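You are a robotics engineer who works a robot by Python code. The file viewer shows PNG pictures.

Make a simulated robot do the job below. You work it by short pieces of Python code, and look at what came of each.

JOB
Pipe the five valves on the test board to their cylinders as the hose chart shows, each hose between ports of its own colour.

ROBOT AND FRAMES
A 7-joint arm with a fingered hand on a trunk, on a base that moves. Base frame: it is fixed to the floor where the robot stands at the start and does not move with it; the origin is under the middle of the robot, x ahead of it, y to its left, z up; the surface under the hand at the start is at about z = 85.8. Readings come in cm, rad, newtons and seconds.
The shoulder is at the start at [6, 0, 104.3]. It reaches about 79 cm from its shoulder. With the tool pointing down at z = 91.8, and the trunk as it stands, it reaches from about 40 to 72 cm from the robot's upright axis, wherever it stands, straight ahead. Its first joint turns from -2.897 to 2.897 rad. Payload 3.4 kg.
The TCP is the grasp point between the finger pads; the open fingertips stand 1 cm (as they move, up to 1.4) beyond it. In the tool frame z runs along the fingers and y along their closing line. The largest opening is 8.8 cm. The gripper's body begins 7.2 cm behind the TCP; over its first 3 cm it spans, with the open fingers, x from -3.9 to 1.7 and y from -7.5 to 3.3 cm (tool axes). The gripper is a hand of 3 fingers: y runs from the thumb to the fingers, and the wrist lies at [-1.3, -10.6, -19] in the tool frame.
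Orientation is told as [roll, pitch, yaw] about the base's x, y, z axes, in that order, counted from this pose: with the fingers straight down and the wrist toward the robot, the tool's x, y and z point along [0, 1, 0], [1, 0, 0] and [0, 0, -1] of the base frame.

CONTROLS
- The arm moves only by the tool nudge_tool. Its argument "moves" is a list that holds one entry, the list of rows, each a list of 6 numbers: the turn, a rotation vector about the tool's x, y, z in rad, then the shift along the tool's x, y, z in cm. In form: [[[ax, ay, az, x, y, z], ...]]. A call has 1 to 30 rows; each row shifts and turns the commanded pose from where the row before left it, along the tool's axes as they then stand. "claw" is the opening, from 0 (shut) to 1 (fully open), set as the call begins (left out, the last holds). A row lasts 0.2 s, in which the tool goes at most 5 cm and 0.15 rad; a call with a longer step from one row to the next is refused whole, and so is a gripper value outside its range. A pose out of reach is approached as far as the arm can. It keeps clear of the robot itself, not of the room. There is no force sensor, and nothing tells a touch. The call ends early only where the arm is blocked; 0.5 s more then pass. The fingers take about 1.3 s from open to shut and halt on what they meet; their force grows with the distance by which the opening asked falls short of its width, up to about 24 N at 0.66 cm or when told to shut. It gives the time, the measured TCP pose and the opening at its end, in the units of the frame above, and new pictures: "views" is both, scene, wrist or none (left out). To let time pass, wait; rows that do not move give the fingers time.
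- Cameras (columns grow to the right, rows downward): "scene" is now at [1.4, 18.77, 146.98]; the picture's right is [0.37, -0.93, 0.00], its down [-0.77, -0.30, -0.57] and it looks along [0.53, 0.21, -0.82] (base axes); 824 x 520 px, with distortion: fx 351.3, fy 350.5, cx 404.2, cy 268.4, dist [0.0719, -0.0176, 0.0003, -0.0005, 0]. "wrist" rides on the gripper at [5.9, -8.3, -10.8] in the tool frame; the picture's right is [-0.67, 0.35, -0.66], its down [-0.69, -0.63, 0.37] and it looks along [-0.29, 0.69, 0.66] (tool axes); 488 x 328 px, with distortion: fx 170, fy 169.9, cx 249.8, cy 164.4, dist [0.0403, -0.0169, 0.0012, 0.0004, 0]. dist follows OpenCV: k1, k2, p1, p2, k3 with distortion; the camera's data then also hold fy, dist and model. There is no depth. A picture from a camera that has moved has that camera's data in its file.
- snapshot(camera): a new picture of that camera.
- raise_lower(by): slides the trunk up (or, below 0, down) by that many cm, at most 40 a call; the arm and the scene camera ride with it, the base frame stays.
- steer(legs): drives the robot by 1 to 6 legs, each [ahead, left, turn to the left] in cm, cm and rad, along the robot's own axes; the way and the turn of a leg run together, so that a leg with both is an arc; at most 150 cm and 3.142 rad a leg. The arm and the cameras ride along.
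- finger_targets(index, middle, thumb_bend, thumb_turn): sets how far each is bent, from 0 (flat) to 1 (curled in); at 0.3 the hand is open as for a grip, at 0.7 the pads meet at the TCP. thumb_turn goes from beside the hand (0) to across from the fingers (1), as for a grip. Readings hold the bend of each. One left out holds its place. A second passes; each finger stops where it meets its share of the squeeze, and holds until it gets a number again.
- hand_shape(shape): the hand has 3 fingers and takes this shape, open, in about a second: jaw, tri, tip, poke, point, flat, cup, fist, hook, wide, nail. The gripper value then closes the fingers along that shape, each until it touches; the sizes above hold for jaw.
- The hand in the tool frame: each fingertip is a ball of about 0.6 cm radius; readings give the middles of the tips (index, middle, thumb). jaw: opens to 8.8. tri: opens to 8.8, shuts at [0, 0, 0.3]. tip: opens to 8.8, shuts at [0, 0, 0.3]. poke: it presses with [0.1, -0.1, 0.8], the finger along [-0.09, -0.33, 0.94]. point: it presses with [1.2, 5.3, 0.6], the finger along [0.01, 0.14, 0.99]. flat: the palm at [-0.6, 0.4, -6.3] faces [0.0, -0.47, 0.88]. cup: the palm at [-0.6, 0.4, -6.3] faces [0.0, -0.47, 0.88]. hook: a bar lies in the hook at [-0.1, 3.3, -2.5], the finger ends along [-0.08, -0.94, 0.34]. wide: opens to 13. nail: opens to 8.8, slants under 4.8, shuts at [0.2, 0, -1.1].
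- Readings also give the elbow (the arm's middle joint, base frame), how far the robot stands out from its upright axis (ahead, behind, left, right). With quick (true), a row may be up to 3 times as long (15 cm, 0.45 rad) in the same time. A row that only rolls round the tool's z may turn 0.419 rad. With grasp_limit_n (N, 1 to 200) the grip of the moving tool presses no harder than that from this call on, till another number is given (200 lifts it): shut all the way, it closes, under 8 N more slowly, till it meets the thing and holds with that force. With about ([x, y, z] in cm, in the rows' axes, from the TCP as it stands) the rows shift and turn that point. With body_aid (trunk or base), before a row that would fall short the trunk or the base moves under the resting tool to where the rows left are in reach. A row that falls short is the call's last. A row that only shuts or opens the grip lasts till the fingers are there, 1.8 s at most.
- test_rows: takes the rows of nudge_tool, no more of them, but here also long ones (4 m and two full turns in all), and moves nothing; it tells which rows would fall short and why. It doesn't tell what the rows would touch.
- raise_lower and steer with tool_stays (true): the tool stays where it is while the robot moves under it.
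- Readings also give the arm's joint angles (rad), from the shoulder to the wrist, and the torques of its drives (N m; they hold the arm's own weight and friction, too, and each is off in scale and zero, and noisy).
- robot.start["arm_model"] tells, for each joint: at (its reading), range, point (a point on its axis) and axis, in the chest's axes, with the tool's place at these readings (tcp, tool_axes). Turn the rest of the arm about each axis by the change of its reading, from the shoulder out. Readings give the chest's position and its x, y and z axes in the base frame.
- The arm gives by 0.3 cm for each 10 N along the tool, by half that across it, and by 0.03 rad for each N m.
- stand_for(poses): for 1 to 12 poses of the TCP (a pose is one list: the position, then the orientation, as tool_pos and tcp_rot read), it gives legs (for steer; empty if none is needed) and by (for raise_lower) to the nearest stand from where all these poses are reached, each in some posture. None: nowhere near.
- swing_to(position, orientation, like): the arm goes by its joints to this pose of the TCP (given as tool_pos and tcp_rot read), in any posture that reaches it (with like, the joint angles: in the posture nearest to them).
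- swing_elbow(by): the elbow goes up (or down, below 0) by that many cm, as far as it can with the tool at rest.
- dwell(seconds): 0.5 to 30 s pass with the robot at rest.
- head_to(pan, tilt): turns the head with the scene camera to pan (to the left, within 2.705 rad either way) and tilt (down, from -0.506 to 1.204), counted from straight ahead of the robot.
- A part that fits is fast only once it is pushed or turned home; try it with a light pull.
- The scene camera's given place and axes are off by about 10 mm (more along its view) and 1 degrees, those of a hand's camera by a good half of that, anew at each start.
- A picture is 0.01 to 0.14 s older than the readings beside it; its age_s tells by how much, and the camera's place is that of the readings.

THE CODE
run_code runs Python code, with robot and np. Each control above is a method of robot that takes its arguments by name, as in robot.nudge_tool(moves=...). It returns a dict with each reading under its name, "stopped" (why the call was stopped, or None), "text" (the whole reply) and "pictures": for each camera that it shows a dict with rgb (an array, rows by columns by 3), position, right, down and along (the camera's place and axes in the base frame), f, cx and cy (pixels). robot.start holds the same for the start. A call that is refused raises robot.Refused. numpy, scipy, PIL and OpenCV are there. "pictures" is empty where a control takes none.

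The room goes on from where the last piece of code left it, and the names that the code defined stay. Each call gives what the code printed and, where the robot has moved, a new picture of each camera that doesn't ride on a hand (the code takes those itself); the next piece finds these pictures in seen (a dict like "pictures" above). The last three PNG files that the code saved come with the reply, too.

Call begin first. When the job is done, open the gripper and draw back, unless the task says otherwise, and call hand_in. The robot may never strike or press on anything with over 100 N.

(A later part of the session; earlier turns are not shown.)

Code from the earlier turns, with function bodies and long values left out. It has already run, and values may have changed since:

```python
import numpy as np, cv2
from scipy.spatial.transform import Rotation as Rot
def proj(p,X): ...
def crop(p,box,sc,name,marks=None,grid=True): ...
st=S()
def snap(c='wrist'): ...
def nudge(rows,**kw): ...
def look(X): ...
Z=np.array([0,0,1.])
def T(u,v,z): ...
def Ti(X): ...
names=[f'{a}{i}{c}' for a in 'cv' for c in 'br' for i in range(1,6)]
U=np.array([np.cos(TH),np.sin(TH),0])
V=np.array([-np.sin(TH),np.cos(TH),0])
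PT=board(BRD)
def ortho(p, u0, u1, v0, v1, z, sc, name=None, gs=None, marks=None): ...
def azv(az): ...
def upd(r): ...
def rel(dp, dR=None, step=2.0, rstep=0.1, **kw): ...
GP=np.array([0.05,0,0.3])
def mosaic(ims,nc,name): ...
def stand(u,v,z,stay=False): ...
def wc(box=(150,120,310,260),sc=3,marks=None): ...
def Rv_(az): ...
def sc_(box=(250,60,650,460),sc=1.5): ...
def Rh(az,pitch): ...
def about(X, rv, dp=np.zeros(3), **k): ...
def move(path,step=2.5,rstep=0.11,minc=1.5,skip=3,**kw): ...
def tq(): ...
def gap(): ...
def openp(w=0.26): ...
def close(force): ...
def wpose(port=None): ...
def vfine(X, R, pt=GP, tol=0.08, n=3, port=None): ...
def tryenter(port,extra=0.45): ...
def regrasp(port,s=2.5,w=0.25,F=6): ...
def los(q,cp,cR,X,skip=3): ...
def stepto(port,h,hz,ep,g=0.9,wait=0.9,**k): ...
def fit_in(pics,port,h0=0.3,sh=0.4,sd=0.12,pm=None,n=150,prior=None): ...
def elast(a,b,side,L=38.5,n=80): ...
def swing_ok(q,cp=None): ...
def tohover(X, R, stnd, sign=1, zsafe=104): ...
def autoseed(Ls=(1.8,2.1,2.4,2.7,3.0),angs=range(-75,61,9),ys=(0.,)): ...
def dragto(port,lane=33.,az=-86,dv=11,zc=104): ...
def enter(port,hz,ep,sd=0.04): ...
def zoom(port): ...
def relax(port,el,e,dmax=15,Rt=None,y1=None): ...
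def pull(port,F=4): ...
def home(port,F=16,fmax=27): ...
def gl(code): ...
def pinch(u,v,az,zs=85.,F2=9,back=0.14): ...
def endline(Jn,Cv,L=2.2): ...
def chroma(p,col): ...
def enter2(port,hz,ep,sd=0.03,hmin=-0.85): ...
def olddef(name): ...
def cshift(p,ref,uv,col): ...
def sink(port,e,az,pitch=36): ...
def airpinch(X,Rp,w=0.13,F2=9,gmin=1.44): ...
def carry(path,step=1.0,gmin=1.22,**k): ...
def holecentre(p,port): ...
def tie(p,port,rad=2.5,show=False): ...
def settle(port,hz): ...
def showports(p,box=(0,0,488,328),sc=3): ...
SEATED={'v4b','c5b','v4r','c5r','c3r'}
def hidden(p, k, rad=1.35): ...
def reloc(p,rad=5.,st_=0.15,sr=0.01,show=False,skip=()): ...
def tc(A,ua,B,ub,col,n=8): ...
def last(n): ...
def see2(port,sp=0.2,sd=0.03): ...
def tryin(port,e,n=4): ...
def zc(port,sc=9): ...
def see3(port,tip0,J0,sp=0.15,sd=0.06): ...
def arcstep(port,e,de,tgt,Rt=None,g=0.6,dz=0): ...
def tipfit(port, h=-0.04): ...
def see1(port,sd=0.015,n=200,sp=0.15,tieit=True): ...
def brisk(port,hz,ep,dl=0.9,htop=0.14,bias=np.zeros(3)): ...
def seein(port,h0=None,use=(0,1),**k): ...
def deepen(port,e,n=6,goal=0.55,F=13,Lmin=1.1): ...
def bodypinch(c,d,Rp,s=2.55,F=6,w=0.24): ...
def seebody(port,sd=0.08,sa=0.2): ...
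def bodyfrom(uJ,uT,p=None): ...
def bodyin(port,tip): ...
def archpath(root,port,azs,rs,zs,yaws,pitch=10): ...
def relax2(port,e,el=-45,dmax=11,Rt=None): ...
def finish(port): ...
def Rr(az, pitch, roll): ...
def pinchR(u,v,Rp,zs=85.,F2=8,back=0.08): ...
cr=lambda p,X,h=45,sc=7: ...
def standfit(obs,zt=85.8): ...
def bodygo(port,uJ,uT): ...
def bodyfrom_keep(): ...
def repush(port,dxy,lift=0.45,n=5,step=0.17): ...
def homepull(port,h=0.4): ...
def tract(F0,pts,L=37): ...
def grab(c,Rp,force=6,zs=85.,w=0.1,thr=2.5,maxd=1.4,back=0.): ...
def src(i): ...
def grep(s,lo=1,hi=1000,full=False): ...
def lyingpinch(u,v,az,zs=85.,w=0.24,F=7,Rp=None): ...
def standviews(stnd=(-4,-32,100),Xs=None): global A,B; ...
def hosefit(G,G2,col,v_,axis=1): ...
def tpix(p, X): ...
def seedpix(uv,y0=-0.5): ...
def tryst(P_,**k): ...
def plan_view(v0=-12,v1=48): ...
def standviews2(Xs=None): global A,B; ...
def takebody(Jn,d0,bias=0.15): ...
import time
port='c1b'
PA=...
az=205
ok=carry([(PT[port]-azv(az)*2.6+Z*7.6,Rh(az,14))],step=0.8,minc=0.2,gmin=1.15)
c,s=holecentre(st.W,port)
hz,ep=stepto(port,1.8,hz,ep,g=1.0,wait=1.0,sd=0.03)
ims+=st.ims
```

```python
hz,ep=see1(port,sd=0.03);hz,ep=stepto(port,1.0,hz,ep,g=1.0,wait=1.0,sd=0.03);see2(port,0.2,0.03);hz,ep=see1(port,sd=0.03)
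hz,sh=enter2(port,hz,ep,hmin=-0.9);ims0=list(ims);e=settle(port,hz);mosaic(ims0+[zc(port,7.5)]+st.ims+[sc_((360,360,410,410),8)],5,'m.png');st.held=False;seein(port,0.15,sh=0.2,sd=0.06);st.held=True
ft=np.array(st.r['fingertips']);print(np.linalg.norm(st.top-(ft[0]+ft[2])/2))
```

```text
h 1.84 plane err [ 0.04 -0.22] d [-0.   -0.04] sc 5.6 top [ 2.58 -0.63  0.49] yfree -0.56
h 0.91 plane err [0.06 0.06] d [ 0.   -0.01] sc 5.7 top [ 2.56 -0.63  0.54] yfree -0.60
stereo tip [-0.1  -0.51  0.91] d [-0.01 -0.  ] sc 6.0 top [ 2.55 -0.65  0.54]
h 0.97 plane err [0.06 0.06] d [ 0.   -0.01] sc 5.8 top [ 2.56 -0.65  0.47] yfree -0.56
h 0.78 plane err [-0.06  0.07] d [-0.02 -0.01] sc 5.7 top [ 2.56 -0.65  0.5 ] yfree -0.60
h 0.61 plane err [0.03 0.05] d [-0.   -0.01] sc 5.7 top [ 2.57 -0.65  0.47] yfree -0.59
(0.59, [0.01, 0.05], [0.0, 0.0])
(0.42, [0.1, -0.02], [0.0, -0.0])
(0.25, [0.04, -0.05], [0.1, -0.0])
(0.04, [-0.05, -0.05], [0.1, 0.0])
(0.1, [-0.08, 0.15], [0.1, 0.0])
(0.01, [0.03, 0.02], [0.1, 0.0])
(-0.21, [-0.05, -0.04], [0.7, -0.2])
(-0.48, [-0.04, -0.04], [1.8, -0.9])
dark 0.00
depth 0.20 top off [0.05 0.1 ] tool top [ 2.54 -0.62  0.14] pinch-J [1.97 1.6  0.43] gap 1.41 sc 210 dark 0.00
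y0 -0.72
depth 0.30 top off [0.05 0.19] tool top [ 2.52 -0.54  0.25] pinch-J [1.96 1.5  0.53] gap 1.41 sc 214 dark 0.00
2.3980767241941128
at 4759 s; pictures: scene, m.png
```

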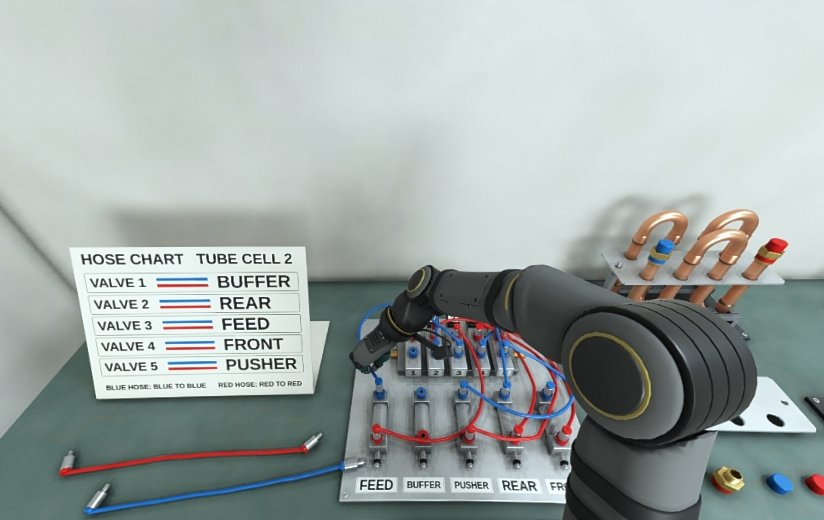

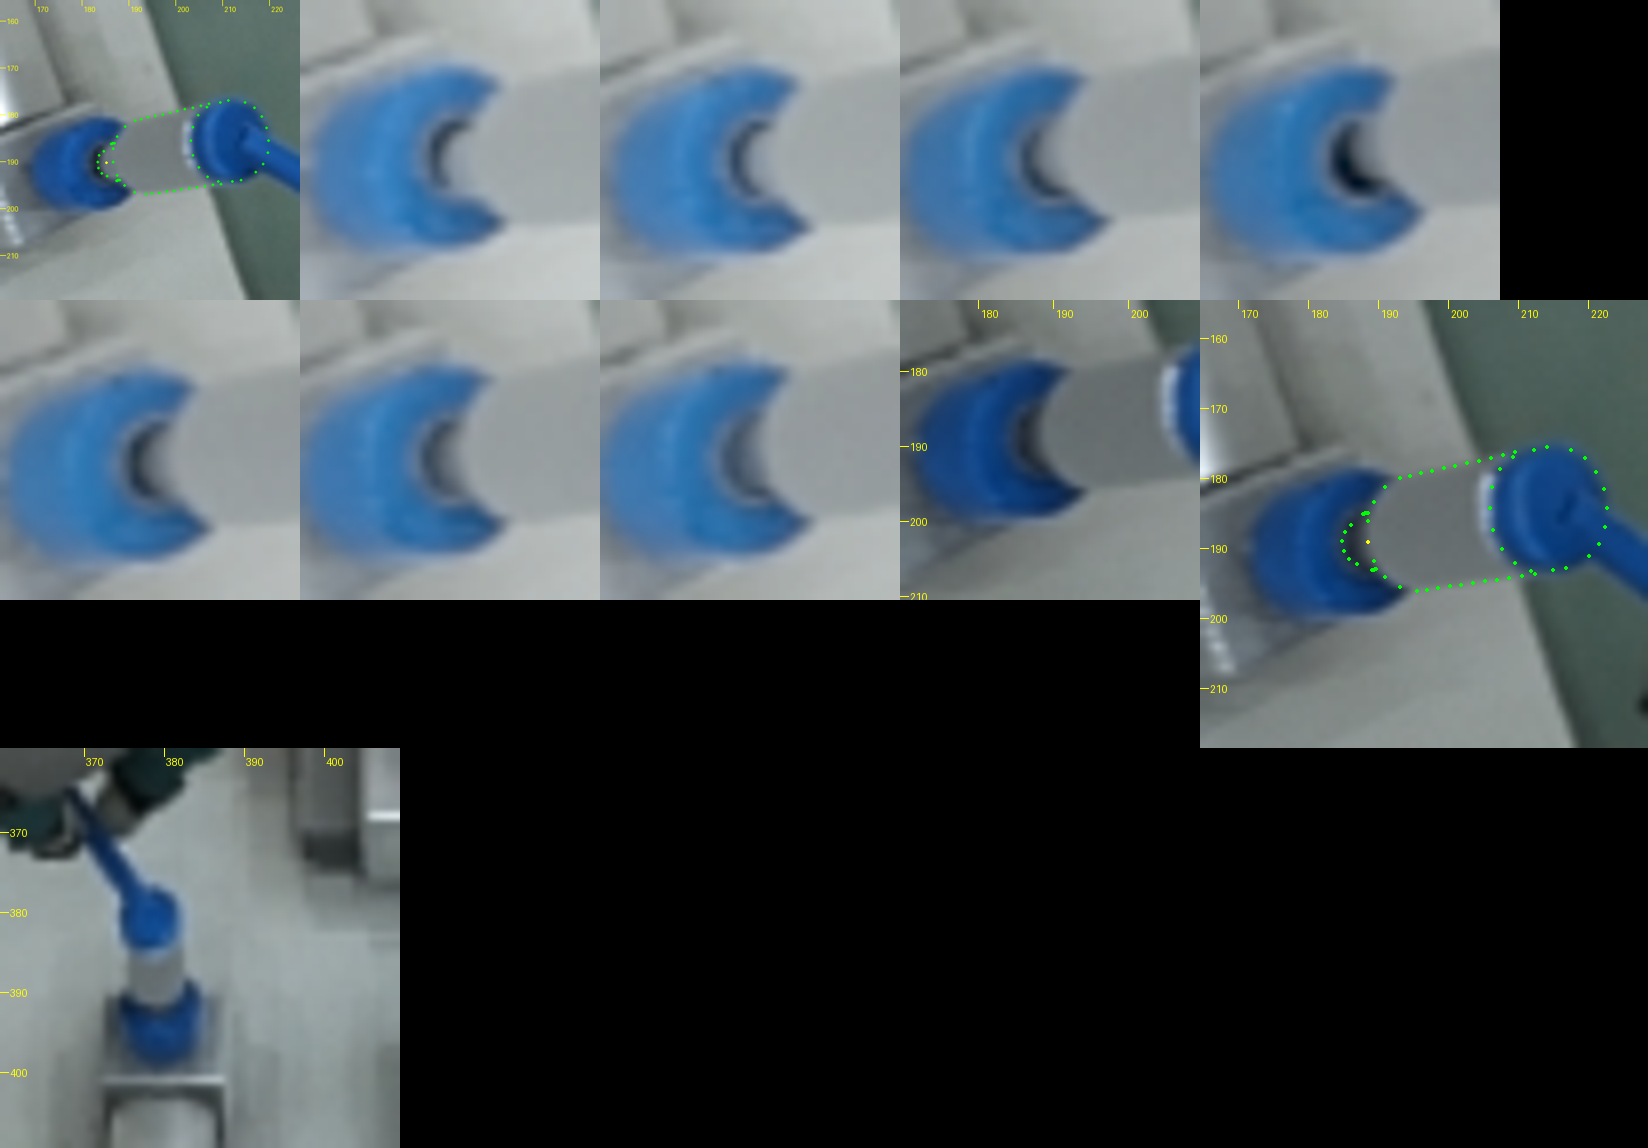

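```python
ims[:]=[];st.Lp=2.43;st.t0=tq();e=seein(port,0.27,sh=0.08,sd=0.06);e,ok=relax2(port,e,-42);print(ok,st.r['fingertips'])
if ok: e=deepen(port,e,n=4,F=10,Lmin=1.2)
st.held=False;seein(port,st.h,sh=0.25,sd=0.1);ims+=st.ims;st.held=True;ims.append(sc_((355,355,411,411),8))
mosaic(ims,5,'m.png')
```

```text
depth 0.26 top off [0.05 0.16] tool top [ 2.52 -0.56  0.2 ] pinch-J [1.96 1.53 0.49] gap 1.41 sc 217 dark 0.00
depth 0.27 top off [-0.1   0.14] tool top [ 2.44 -0.52 -0.33] pinch-J [ 2.02  1.5  -0.04] gap 1.45 sc 218 dark 0.00
depth 0.31 top off [-0.01  0.12] tool top [ 2.26 -0.41 -0.72] pinch-J [ 2.    1.36 -0.46] gap 1.32 sc 224 dark 0.00
depth 0.37 top off [-0.02  0.19] tool top [ 2.06 -0.33 -1.09] pinch-J [ 1.94  1.25 -0.87] gap 1.32 sc 222 dark 0.00
depth 0.40 top off [ 0.07 -0.24] tool top [ 1.81 -0.53 -1.44] pinch-J [ 1.71  1.37 -1.27] gap 1.32 sc 233 dark 0.00
depth 0.47 top off [-0.03 -0.02] tool top [ 1.49 -0.41 -1.65] pinch-J [ 1.53  1.14 -1.55] gap 1.32 sc 228 dark 0.00
True [[0.08, 0.42, 0.41], [-0.8, -0.23, -4.92], [0.02, -0.9, 0.34]]
F [ 0.  -0.3  2.6] depth 0.51 top off [ 0.   -0.02] tool top [ 1.19 -0.29 -1.94] pinch-J [ 1.37  0.95 -1.9 ] gap 1.30 sc 227 dark 0.00
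F [-0.6 -1.6  6.3] depth 0.55 top off [-0.01  0.11] tool top [ 0.82 -0.17 -2.14] pinch-J [ 1.15  0.7  -2.19] gap 1.30 sc 234 dark 0.00
depth 0.53 top off [-0.03  0.07] tool top [ 0.85 -0.19 -2.18] pinch-J [ 1.17  0.74 -2.22] gap 1.30 sc 236 dark 0.00
at 4766 s; pictures: scene, m.png
```

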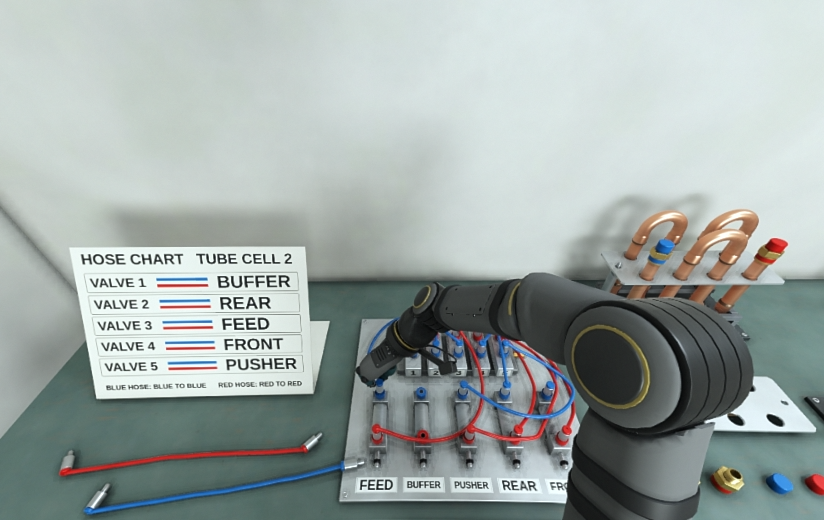

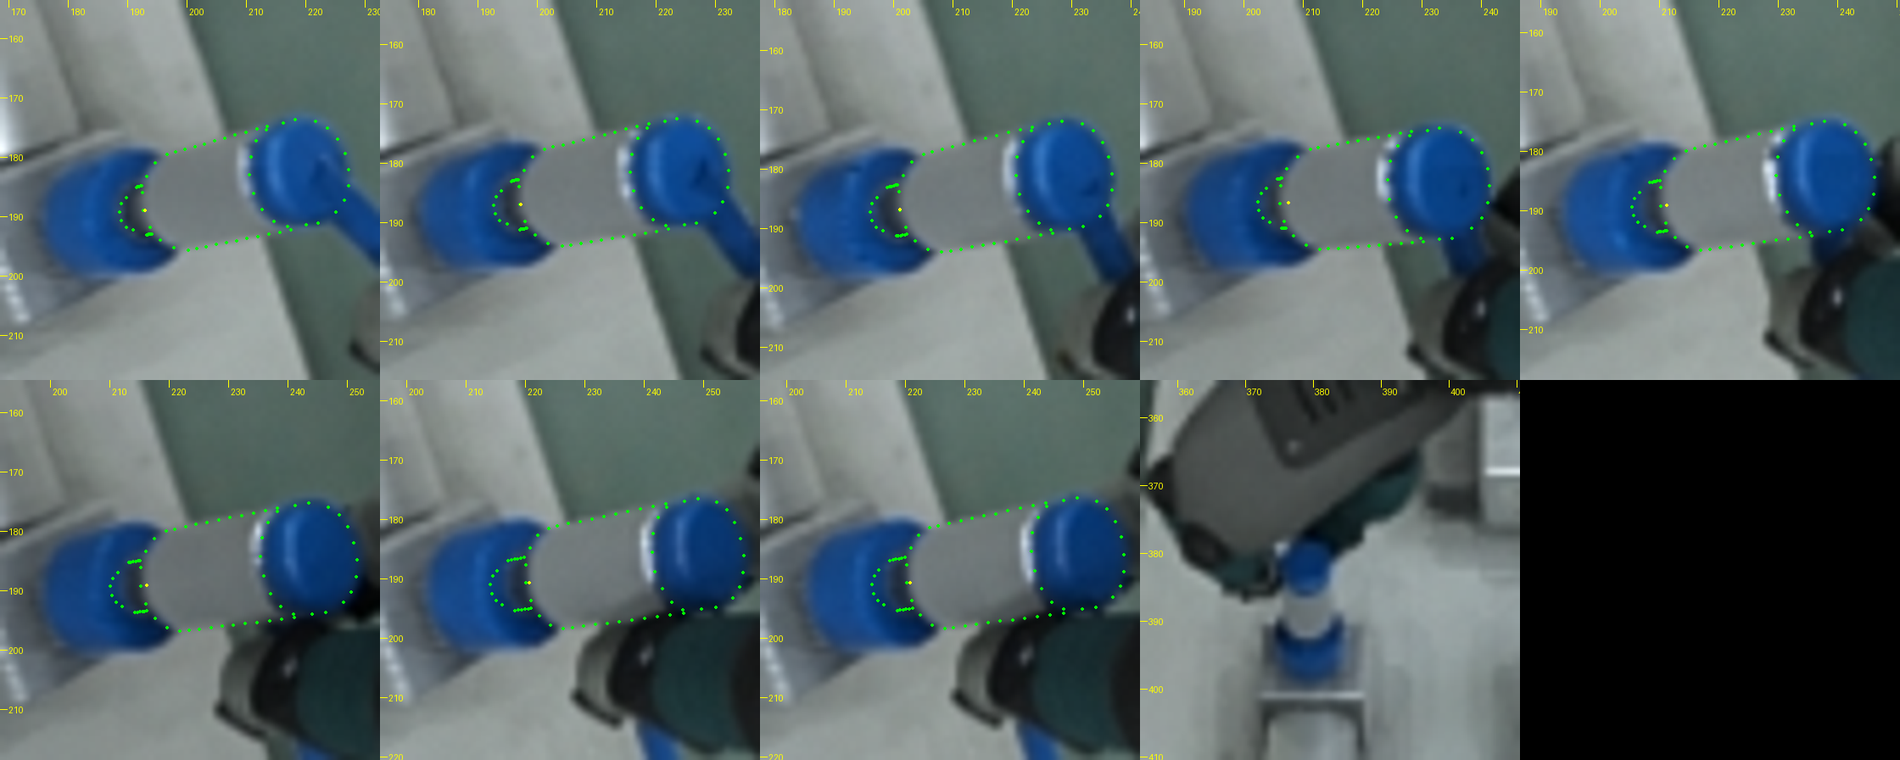

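```python
if finish(port):
    a=wc((0,0,488,328),1.6)
    move([(st.p+Z*4,st.R),(T(44,-10,108),Rh(150,5)),(T(44,-12,110),Rv_(100))],minc=0.5);wpose();b=ortho(st.W,30,70,-34,8,92,22,None,gs=4,marks=np.array([PT[k] for k in names]));mosaic([a,b],2,'a.png');print(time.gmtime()[3:5])
```

```text
depth 0.47 top off [-0.18  0.03] tool top [ 1.   -0.23 -2.38] pinch-J [ 1.34  0.85 -2.37] gap 3.47 sc 216 dark 0.00
err [-0.01  0.02 -0.03]
gap 2.28 [[-0.04, 1.14, 0.34], [-0.71, -0.32, -4.78], [0.0, -1.14, 0.2]]
[(0.18, 6), (0.24, 9), (0.3, 12), (0.34, 16), (0.4, 18), (0.51, 20), (0.77, 19), (1.01, 17), (1.27, 18)] [[-0.07, 1.02, 0.28], [-0.77, -0.18, -5.02], [-0.52, -0.87, 0.09]]
weak tie 4.2 pull [-6.3, -7.0, -5.3] gap 2.20
depth 0.64 top off [-0.04  0.04] tool top [0.07 0.14 0.48] pinch-J [ 0.03 -0.14  0.18] gap 3.43 sc 206 dark 0.00
c1b False 15
at 4794 s; pictures: scene, m.png
```

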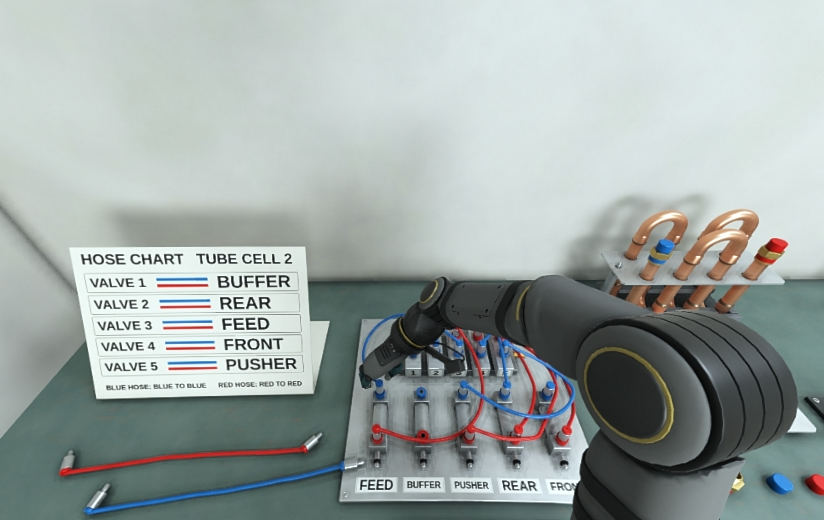

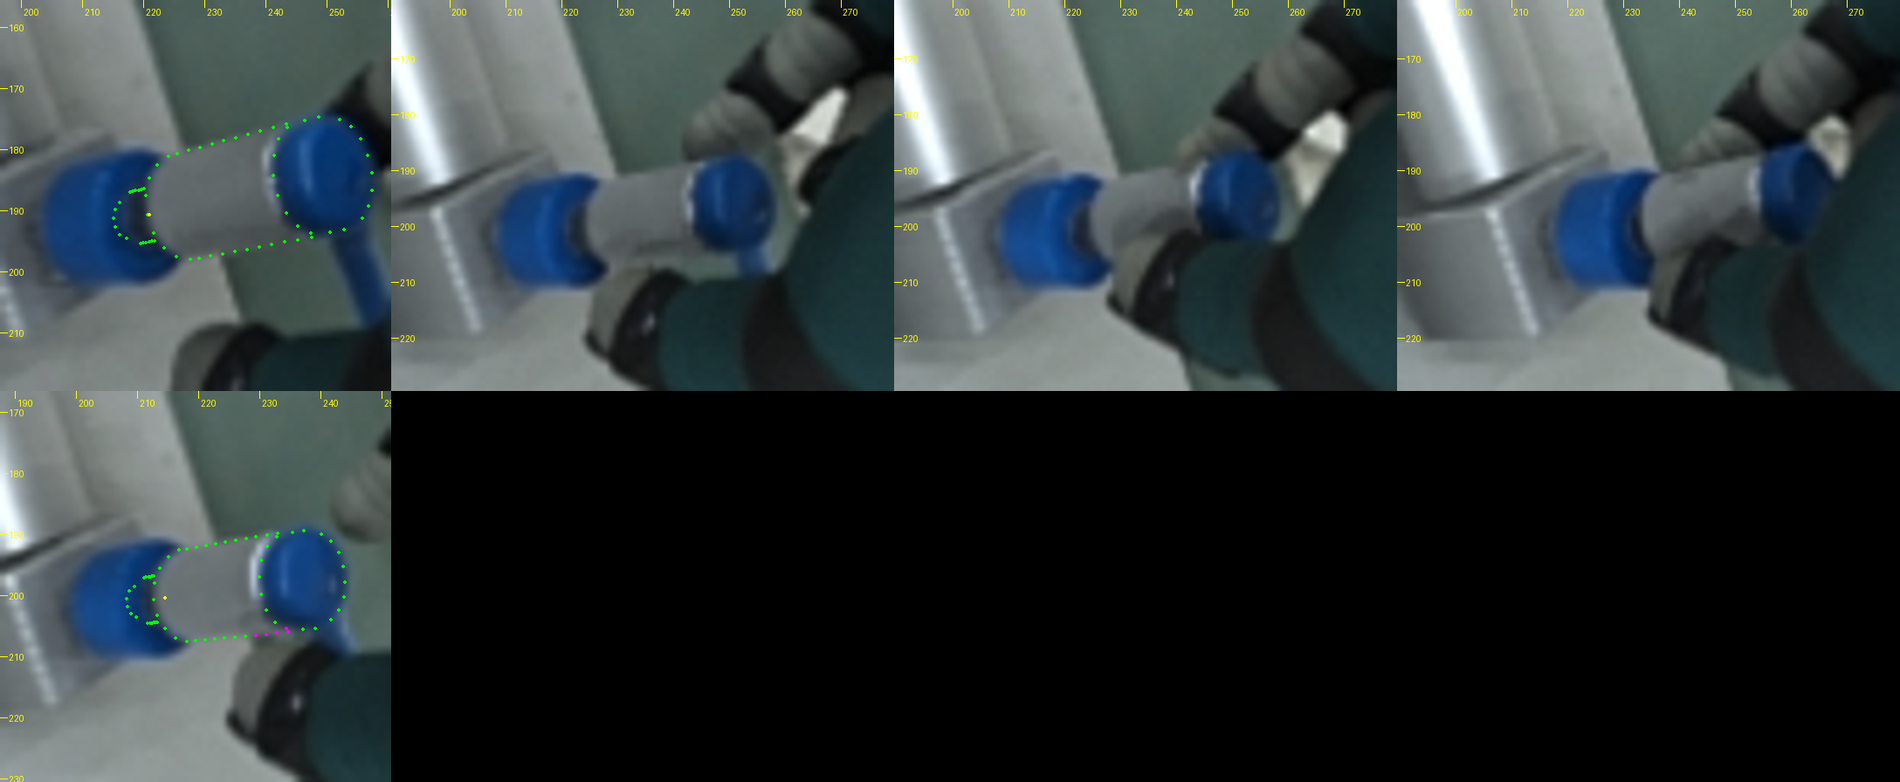

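```python
ims[:]=[];st.held=False;st.Lp=None
about(st.fp+st.fR@GP,Rot.from_matrix(Rh(205,6)@st.R.T).as_rotvec(),step=0.3,rstep=0.04)
if regrasp(port):
    home(port,F=24,fmax=32);ok=pull(port);print(ok)
    if ok: SEATED.add(port);rel(Z*7,step=1.5);wpose()
mosaic(ims,4,'m.png');print(len(SEATED))
```

```text
depth 0.66 top off [-0.06  0.07] tool top [0.09 0.13 0.63] pinch-J [ 0.06 -0.12  0.33] gap 3.43 sc 181 dark 0.00
err [-0.02 -0.09 -0.02]
gap 2.34 [[0.09, 1.02, 0.25], [-0.69, -0.28, -4.71], [-0.04, -1.32, 0.22]]
weak tie 4.4 [(0.06, 4), (0.15, 5), (0.21, 7), (0.33, 14), (0.65, 11), (0.81, 13), (0.82, 17), (0.93, 22)] [[0.12, 0.89, 0.37], [-0.66, -0.19, -4.86], [-0.1, -1.07, 0.21]]
weak tie 3.8 pull [-6.3, -6.1, -6.7] gap 2.20
depth 1.27 top off [0.   0.07] tool top [ 0.06 -0.13  1.24] pinch-J [-0.14  0.07  0.94] gap 3.52 sc 190 dark 0.00
True
16
at 4823 s; pictures: scene, m.png
```

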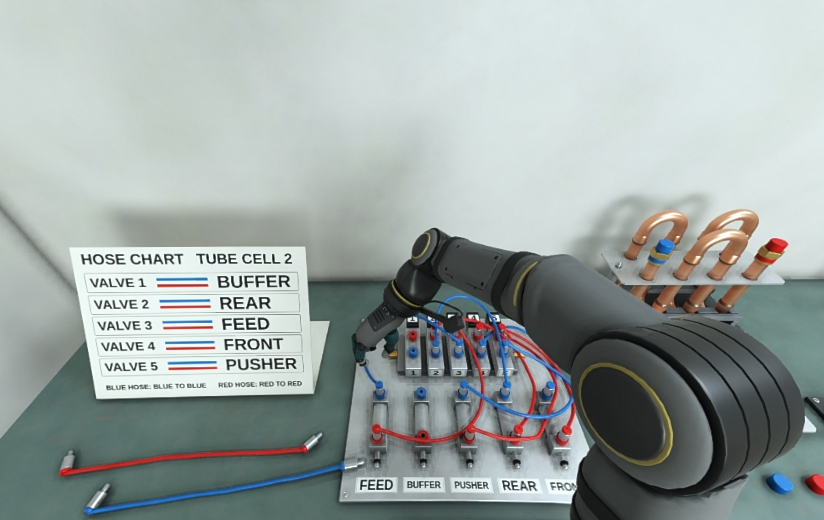

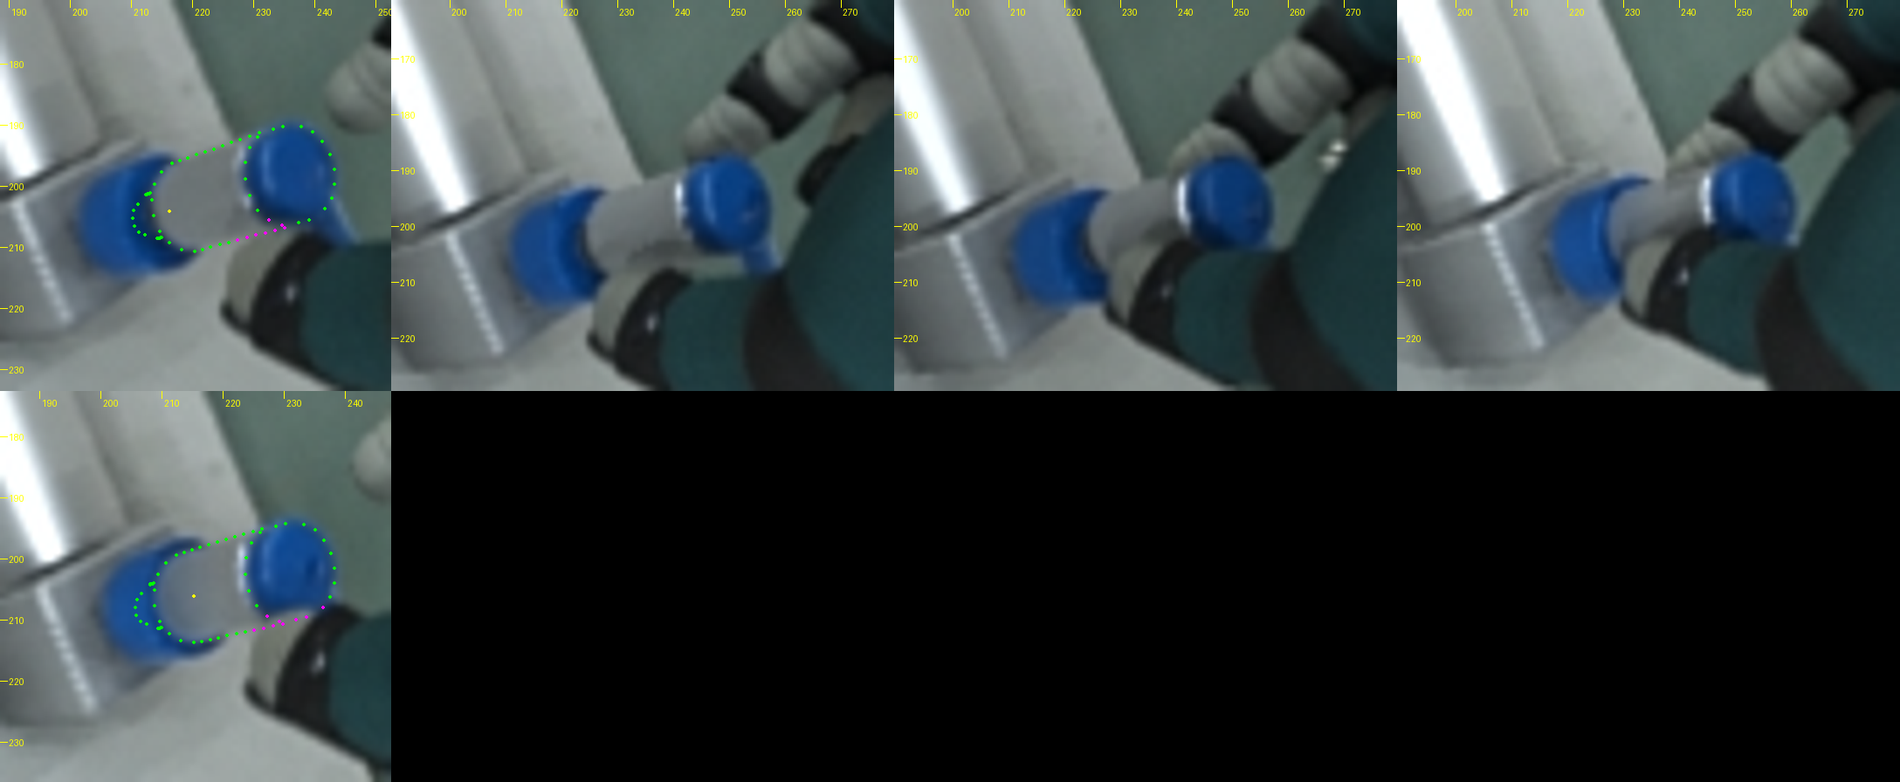

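```python
move([(st.p+Z*4,st.R),(T(44,-10,108),Rh(150,5)),(T(46,-14,110),Rv_(100))],minc=0.5);upd(robot.dwell(seconds=0.5));wpose();b=ortho(st.W,30,70,-34,8,92,22,None,gs=4,marks=np.array([PT[k] for k in names]));b.save('a.png');print(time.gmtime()[3:5])
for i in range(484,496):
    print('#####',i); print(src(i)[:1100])
```

```text
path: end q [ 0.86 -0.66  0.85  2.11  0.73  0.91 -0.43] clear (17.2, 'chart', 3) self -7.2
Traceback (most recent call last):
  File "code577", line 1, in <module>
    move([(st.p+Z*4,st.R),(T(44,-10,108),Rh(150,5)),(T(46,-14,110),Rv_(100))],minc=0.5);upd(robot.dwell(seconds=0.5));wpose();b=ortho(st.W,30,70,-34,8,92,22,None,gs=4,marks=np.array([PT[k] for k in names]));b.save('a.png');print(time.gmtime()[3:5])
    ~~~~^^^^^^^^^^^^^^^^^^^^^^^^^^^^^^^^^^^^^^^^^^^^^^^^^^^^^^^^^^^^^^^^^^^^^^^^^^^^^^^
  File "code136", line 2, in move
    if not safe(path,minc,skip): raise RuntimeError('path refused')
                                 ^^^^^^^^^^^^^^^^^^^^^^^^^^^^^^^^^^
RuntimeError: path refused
at 4823 s; pictures: none, as the robot has not moved
```

```python
move([(st.p+Z*4,st.R)],minc=0.5);stand(-2,-34,101,stay=True)
move([(T(44,-10,108),Rh(150,5)),(T(46,-14,110),Rv_(100))],minc=0.5);upd(robot.dwell(seconds=0.5));wpose();b=ortho(st.W,30,70,-34,8,92,22,None,gs=4,marks=np.array([PT[k] for k in names]));b.save('a.png');print(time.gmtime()[3:5])
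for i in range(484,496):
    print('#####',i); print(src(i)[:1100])
```

```text
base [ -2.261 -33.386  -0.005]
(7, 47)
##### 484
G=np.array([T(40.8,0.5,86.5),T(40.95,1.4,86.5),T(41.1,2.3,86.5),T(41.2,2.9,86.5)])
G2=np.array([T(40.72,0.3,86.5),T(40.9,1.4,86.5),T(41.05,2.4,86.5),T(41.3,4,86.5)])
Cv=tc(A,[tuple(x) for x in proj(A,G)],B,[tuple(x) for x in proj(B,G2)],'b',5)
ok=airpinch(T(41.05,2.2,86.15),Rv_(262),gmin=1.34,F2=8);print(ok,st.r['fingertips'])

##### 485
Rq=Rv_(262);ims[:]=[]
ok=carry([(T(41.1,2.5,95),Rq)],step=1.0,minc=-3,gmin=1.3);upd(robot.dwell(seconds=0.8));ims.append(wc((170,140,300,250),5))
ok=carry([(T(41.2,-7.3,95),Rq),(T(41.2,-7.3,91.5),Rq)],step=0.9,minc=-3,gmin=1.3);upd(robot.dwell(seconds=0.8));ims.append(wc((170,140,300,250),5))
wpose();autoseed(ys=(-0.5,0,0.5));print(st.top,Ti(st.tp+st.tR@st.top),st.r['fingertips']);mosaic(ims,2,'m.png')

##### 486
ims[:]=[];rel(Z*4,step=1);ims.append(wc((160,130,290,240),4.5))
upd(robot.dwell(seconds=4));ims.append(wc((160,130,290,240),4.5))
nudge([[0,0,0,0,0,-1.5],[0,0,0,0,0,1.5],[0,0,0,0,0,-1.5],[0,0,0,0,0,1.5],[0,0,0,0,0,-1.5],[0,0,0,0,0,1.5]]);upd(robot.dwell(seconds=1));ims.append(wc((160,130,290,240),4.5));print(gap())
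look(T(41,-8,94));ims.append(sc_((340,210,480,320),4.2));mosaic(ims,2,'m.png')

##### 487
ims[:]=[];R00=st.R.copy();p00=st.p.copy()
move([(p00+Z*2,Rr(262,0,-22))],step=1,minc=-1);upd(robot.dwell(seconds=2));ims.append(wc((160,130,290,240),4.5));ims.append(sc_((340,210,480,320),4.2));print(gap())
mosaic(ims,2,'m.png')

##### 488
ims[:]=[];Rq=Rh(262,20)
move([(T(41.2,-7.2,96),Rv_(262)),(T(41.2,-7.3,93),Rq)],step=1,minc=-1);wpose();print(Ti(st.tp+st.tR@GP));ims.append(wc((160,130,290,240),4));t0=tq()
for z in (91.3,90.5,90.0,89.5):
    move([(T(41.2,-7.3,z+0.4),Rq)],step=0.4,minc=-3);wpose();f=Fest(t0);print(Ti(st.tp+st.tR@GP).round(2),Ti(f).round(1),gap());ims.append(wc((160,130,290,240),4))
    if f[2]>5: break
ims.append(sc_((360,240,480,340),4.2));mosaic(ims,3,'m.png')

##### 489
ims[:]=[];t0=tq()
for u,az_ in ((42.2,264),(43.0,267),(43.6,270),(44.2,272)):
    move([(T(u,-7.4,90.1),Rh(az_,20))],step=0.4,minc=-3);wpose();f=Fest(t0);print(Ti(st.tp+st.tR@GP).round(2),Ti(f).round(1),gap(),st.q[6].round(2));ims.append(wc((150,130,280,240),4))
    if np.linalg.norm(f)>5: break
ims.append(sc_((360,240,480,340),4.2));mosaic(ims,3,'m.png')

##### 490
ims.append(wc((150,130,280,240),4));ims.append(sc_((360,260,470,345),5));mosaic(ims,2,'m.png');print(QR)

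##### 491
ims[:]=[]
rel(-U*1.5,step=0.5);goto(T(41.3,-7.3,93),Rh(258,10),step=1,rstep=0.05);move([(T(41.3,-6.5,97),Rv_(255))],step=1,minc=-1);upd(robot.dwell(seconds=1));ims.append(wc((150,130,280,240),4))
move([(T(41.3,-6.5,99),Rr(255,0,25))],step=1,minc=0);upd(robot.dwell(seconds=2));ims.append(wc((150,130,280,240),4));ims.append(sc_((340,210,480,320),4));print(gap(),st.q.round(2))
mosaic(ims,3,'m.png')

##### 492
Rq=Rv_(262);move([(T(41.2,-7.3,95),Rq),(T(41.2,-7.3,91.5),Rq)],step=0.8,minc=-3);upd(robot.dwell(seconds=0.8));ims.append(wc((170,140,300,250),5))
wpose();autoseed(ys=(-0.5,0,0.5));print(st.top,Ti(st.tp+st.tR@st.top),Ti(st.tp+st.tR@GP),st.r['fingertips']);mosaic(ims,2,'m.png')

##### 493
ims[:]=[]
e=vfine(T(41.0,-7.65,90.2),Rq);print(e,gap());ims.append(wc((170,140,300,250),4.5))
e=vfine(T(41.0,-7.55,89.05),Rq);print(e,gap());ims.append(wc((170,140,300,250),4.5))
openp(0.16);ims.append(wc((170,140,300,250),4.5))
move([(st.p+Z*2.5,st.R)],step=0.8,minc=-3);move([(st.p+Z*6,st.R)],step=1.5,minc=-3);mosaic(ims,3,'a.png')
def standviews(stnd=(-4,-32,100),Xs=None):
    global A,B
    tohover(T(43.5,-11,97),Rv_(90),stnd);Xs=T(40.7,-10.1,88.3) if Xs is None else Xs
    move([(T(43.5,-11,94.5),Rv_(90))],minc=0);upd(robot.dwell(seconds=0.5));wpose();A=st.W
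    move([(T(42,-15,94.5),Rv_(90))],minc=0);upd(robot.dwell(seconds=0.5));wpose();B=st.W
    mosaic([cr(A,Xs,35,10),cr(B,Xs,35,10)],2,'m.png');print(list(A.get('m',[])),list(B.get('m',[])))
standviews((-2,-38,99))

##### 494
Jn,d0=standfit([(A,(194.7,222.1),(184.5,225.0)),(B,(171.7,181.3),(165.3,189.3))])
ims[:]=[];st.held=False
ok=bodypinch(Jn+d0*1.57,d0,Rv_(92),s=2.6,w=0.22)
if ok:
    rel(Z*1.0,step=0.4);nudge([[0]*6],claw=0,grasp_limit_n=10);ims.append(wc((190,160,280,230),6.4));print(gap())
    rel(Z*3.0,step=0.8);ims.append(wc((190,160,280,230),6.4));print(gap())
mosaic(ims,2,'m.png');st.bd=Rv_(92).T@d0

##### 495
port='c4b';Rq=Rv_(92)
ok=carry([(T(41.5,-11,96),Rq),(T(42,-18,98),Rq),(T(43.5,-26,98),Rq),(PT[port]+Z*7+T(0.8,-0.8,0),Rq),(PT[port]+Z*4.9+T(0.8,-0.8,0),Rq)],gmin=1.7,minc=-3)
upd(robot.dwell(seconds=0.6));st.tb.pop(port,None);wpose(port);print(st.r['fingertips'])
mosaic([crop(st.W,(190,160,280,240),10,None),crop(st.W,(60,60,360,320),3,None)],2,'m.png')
at 4832 s; pictures: scene, a.png
```

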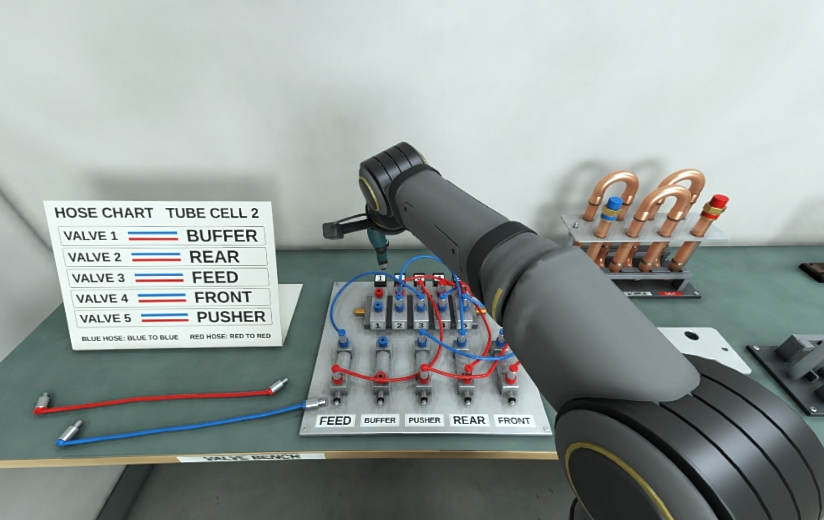

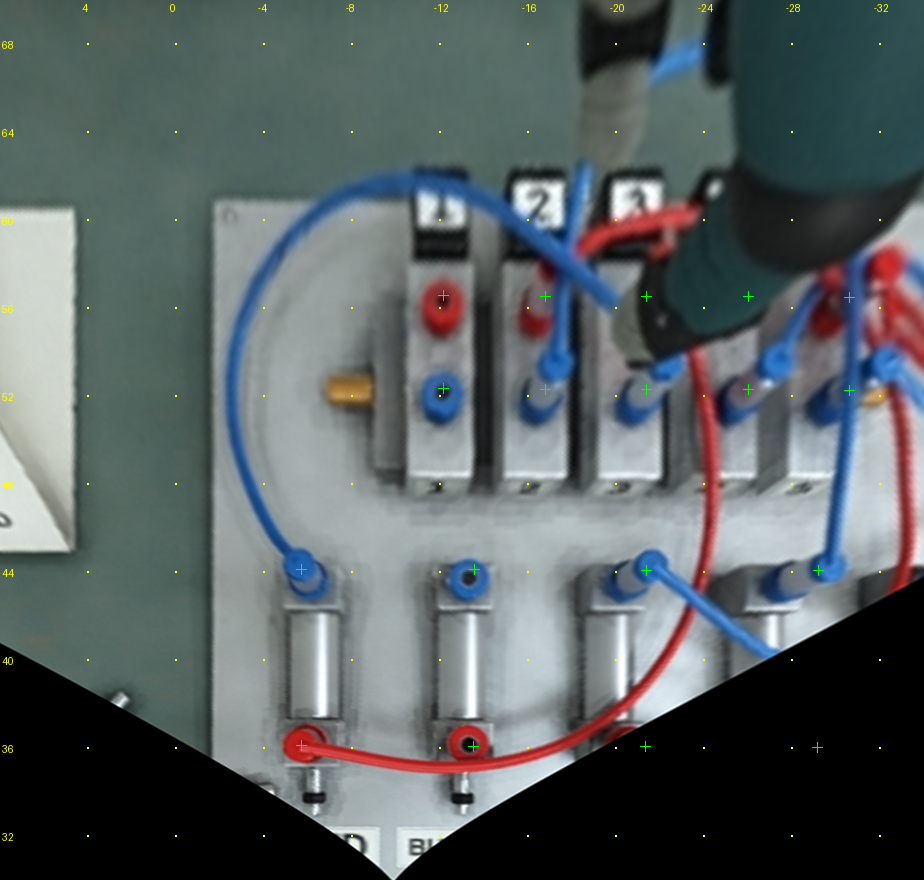

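```python
Rq=Rv_(92)
o=tryst([(T(33,2,95),Rq),(T(32.8,2.2,86),Rq),(T(35,2.2,86),Rh(92,-15)),(T(41,0,97),Rq),(T(40.8,-8,92),Rh(90,-22)),(T(40.7,-8,89),Rh(90,-22)),(T(42,-15,94.5),Rq)],us=(-12,-8,-4),vs=(-38,-33,-28,-22),zs=(95,101),show=4)
move([(T(42,-4,104),Rq)],minc=0.5);stand(-6,-33,99,stay=True)
move([(T(37,-2,97),Rq),(T(36.5,-1.5,94.5),Rq)],minc=-1);upd(robot.dwell(seconds=0.5));wpose();B=st.W;b=ortho(B,28,40,-6,8,86.3,55)
move([(T(33,1,95),Rq),(T(31.5,0.5,91),Rq)],minc=-1);upd(robot.dwell(seconds=0.5));wpose();A=st.W;a=ortho(A,28,40,-6,8,86.3,55)
mosaic([a,b],2,'m.png');print(list(A['m']),list(B['m']))
```

```text
1.73 (-12, -38, 95) 1 0.41 0.35 (2.5, 'cyl', 4) [-0.46  0.35  0.07  1.48 -0.45  0.77  0.73] 
    1.67 (-8, -38, 95) 1 0.69 0.31 (2.5, 'cyl', 4) [-0.55  0.22  0.02  1.66 -0.48  0.74  0.81] 
    1.63 (-12, -33, 95) 1 0.74 0.31 (2.5, 'cyl', 4) [-0.36  0.27  0.06  1.6  -0.38  0.7   0.6 ] 
    1.63 (-4, -38, 95) 1 0.58 0.3 (2.5, 'cyl', 4) [-0.66  0.1  -0.04  1.81 -0.52  0.74  0.89] 
base [ -5.764 -33.341  -0.004]
Traceback (most recent call last):
  File "code579", line 6, in <module>
    mosaic([a,b],2,'m.png');print(list(A['m']),list(B['m']))
                                       ~^^^^^
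KeyError: 'm'
at 4841 s; pictures: scene, m.png
```

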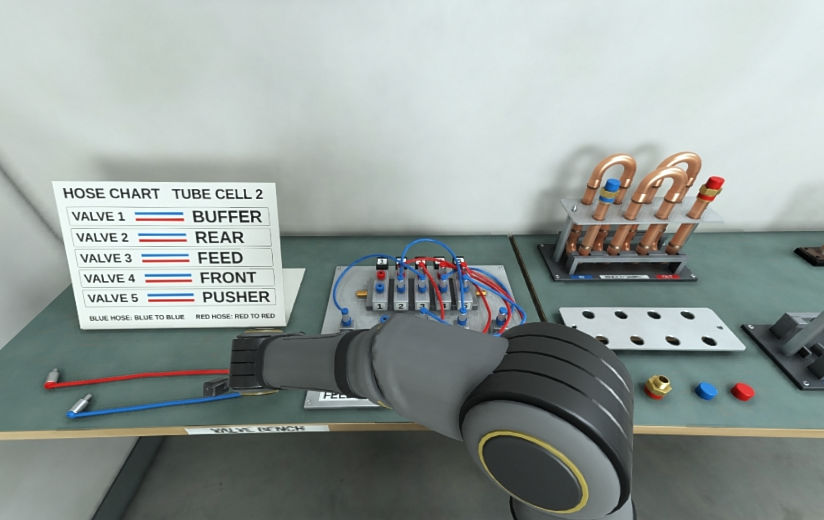

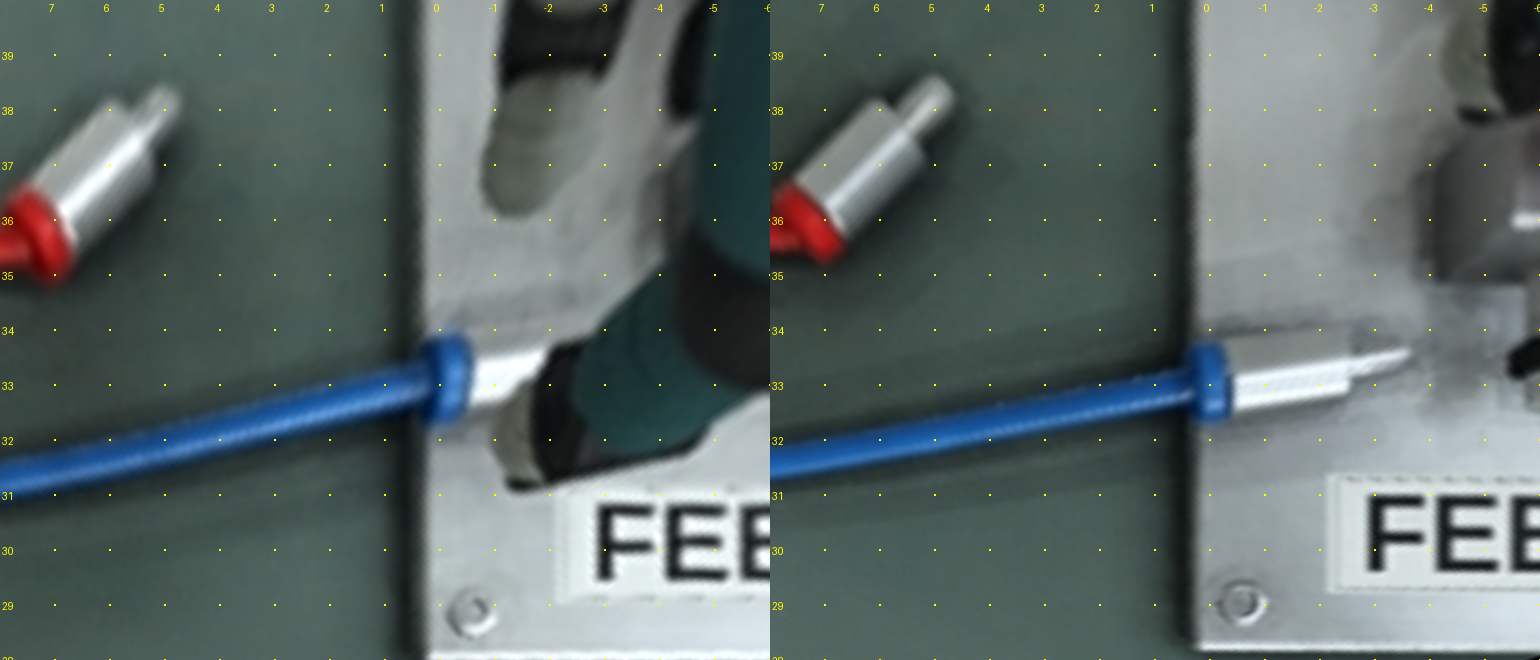

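```python
ims[:]=[];X=T(32.63,2.45,86.02);Rp=Rv_(106)
openp(0.13);move([(X+Z*3-Rp@GP,Rp)],minc=-3,step=1.2);vfine(X+Z*1.2,Rp,n=2,tol=0.15);e=vfine(X,Rp);print(Ti(e).round(2),list(st.W.get('m',[])));ims.append(wc((190,160,310,260),4.5))
g=close(6);print('gap %.2f'%g,st.r['fingertips']);ims.append(wc((190,160,310,260),4.5))
if g>1.3:
    nudge([[0]*6]*2,claw=0.,grasp_limit_n=7);rel(U*2.2+V*0.3,step=0.5);ims.append(wc((190,160,310,260),4.5));print(gap())
    rel(Z*2,step=0.5);rel(Z*4,step=1);upd(robot.dwell(seconds=1));ims.append(wc((190,160,310,260),4.5));print(gap())
ims.append(sc_((260,330,400,440),4))
mosaic(ims,3,'m.png')
```

```text
[-0.06 -0.02  0.04] ['c1r']
gap 1.35 [[0.07, 0.33, 0.48], [-0.79, -0.32, -4.71], [-0.02, -1.02, 0.29]]
1.42
1.42
at 4855 s; pictures: scene, m.png
```

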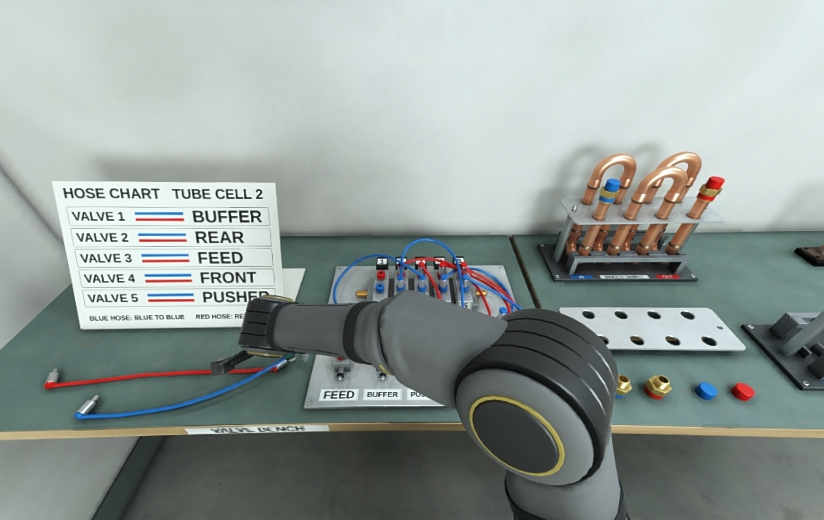

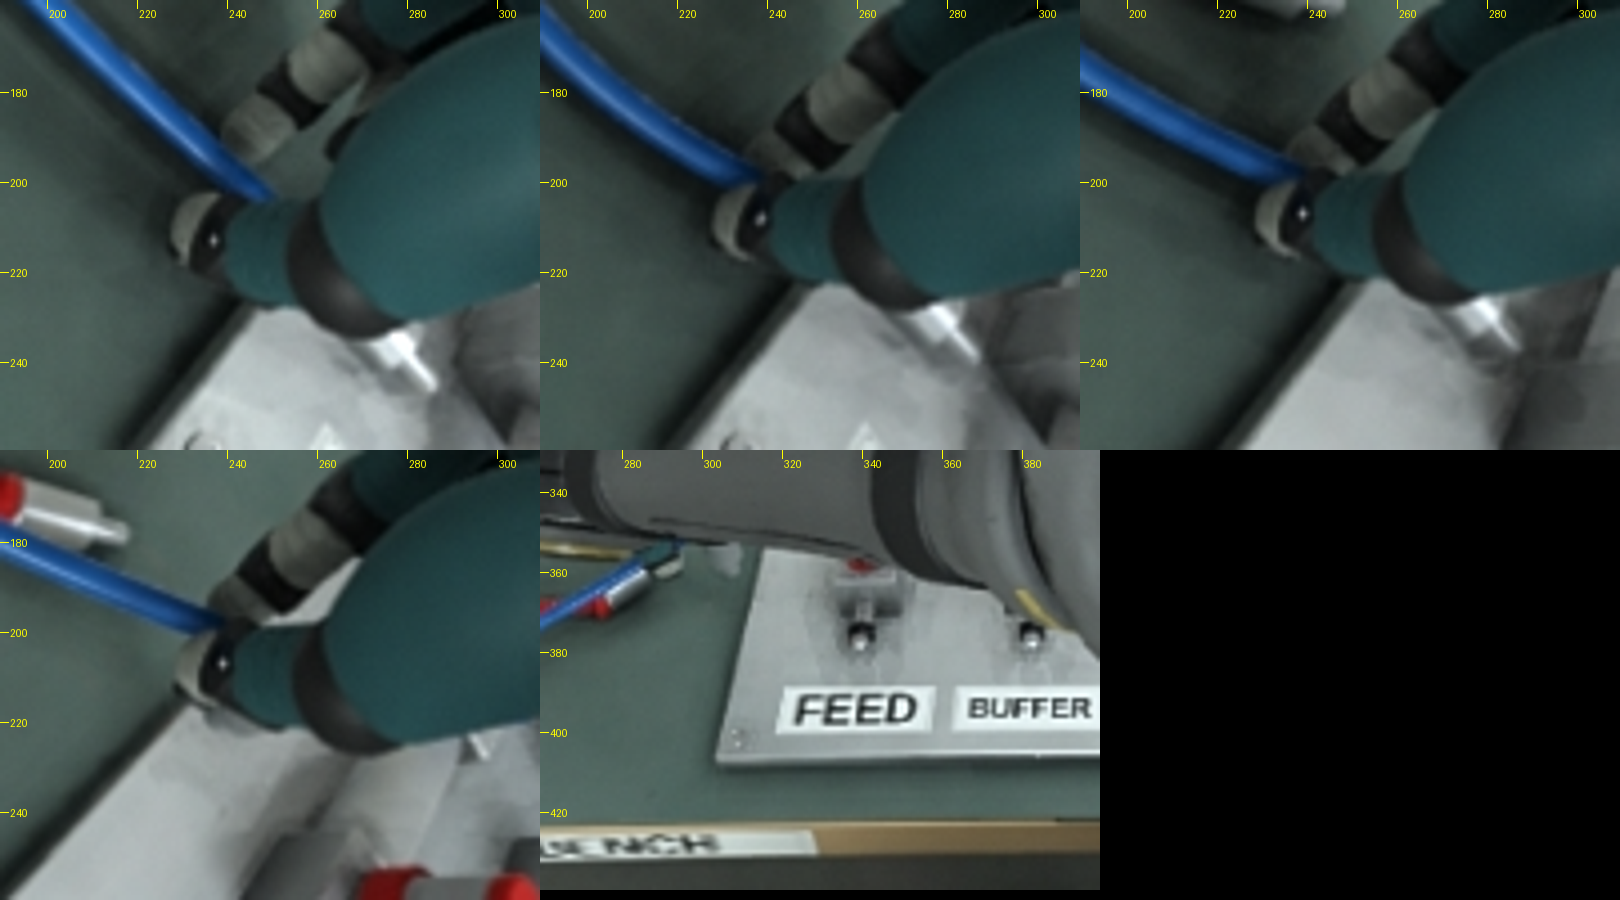

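```python
ims[:]=[];look(T(40,0,88))
ok=carry([(T(38,2,95),Rv_(106)),(T(40.8,0,95.5),Rv_(102)),(T(40.8,-7.5,95.5),Rv_(96)),(T(40.8,-7.9,92.8),Rv_(93))],step=0.9,minc=-1,gmin=1.3);upd(robot.dwell(seconds=0.8))
ims.append(plan_view());wpose();ims.append(crop(st.W,(170,140,310,260),5,None));print(Ti(st.tp+st.tR@GP),st.r['fingertips']);Xp=proj(snap('scene'),T(40.7,-9,90)).round();ims.append(sc_((int(Xp[0])-70,int(Xp[1])-60,int(Xp[0])+70,int(Xp[1])+60),4.5))
mosaic(ims,2,'m.png');print(st.q.round(2))
```

```text
1.42 1.42 1.42 1.42 
[40.685 -7.848 92.48 ] [[0.07, 0.52, 0.4], [-0.69, -0.19, -4.99], [-0.04, -0.9, 0.34]]
[-0.26  0.24  0.45  1.85 -0.8   0.67  1.16]
at 4867 s; pictures: scene, m.png
```

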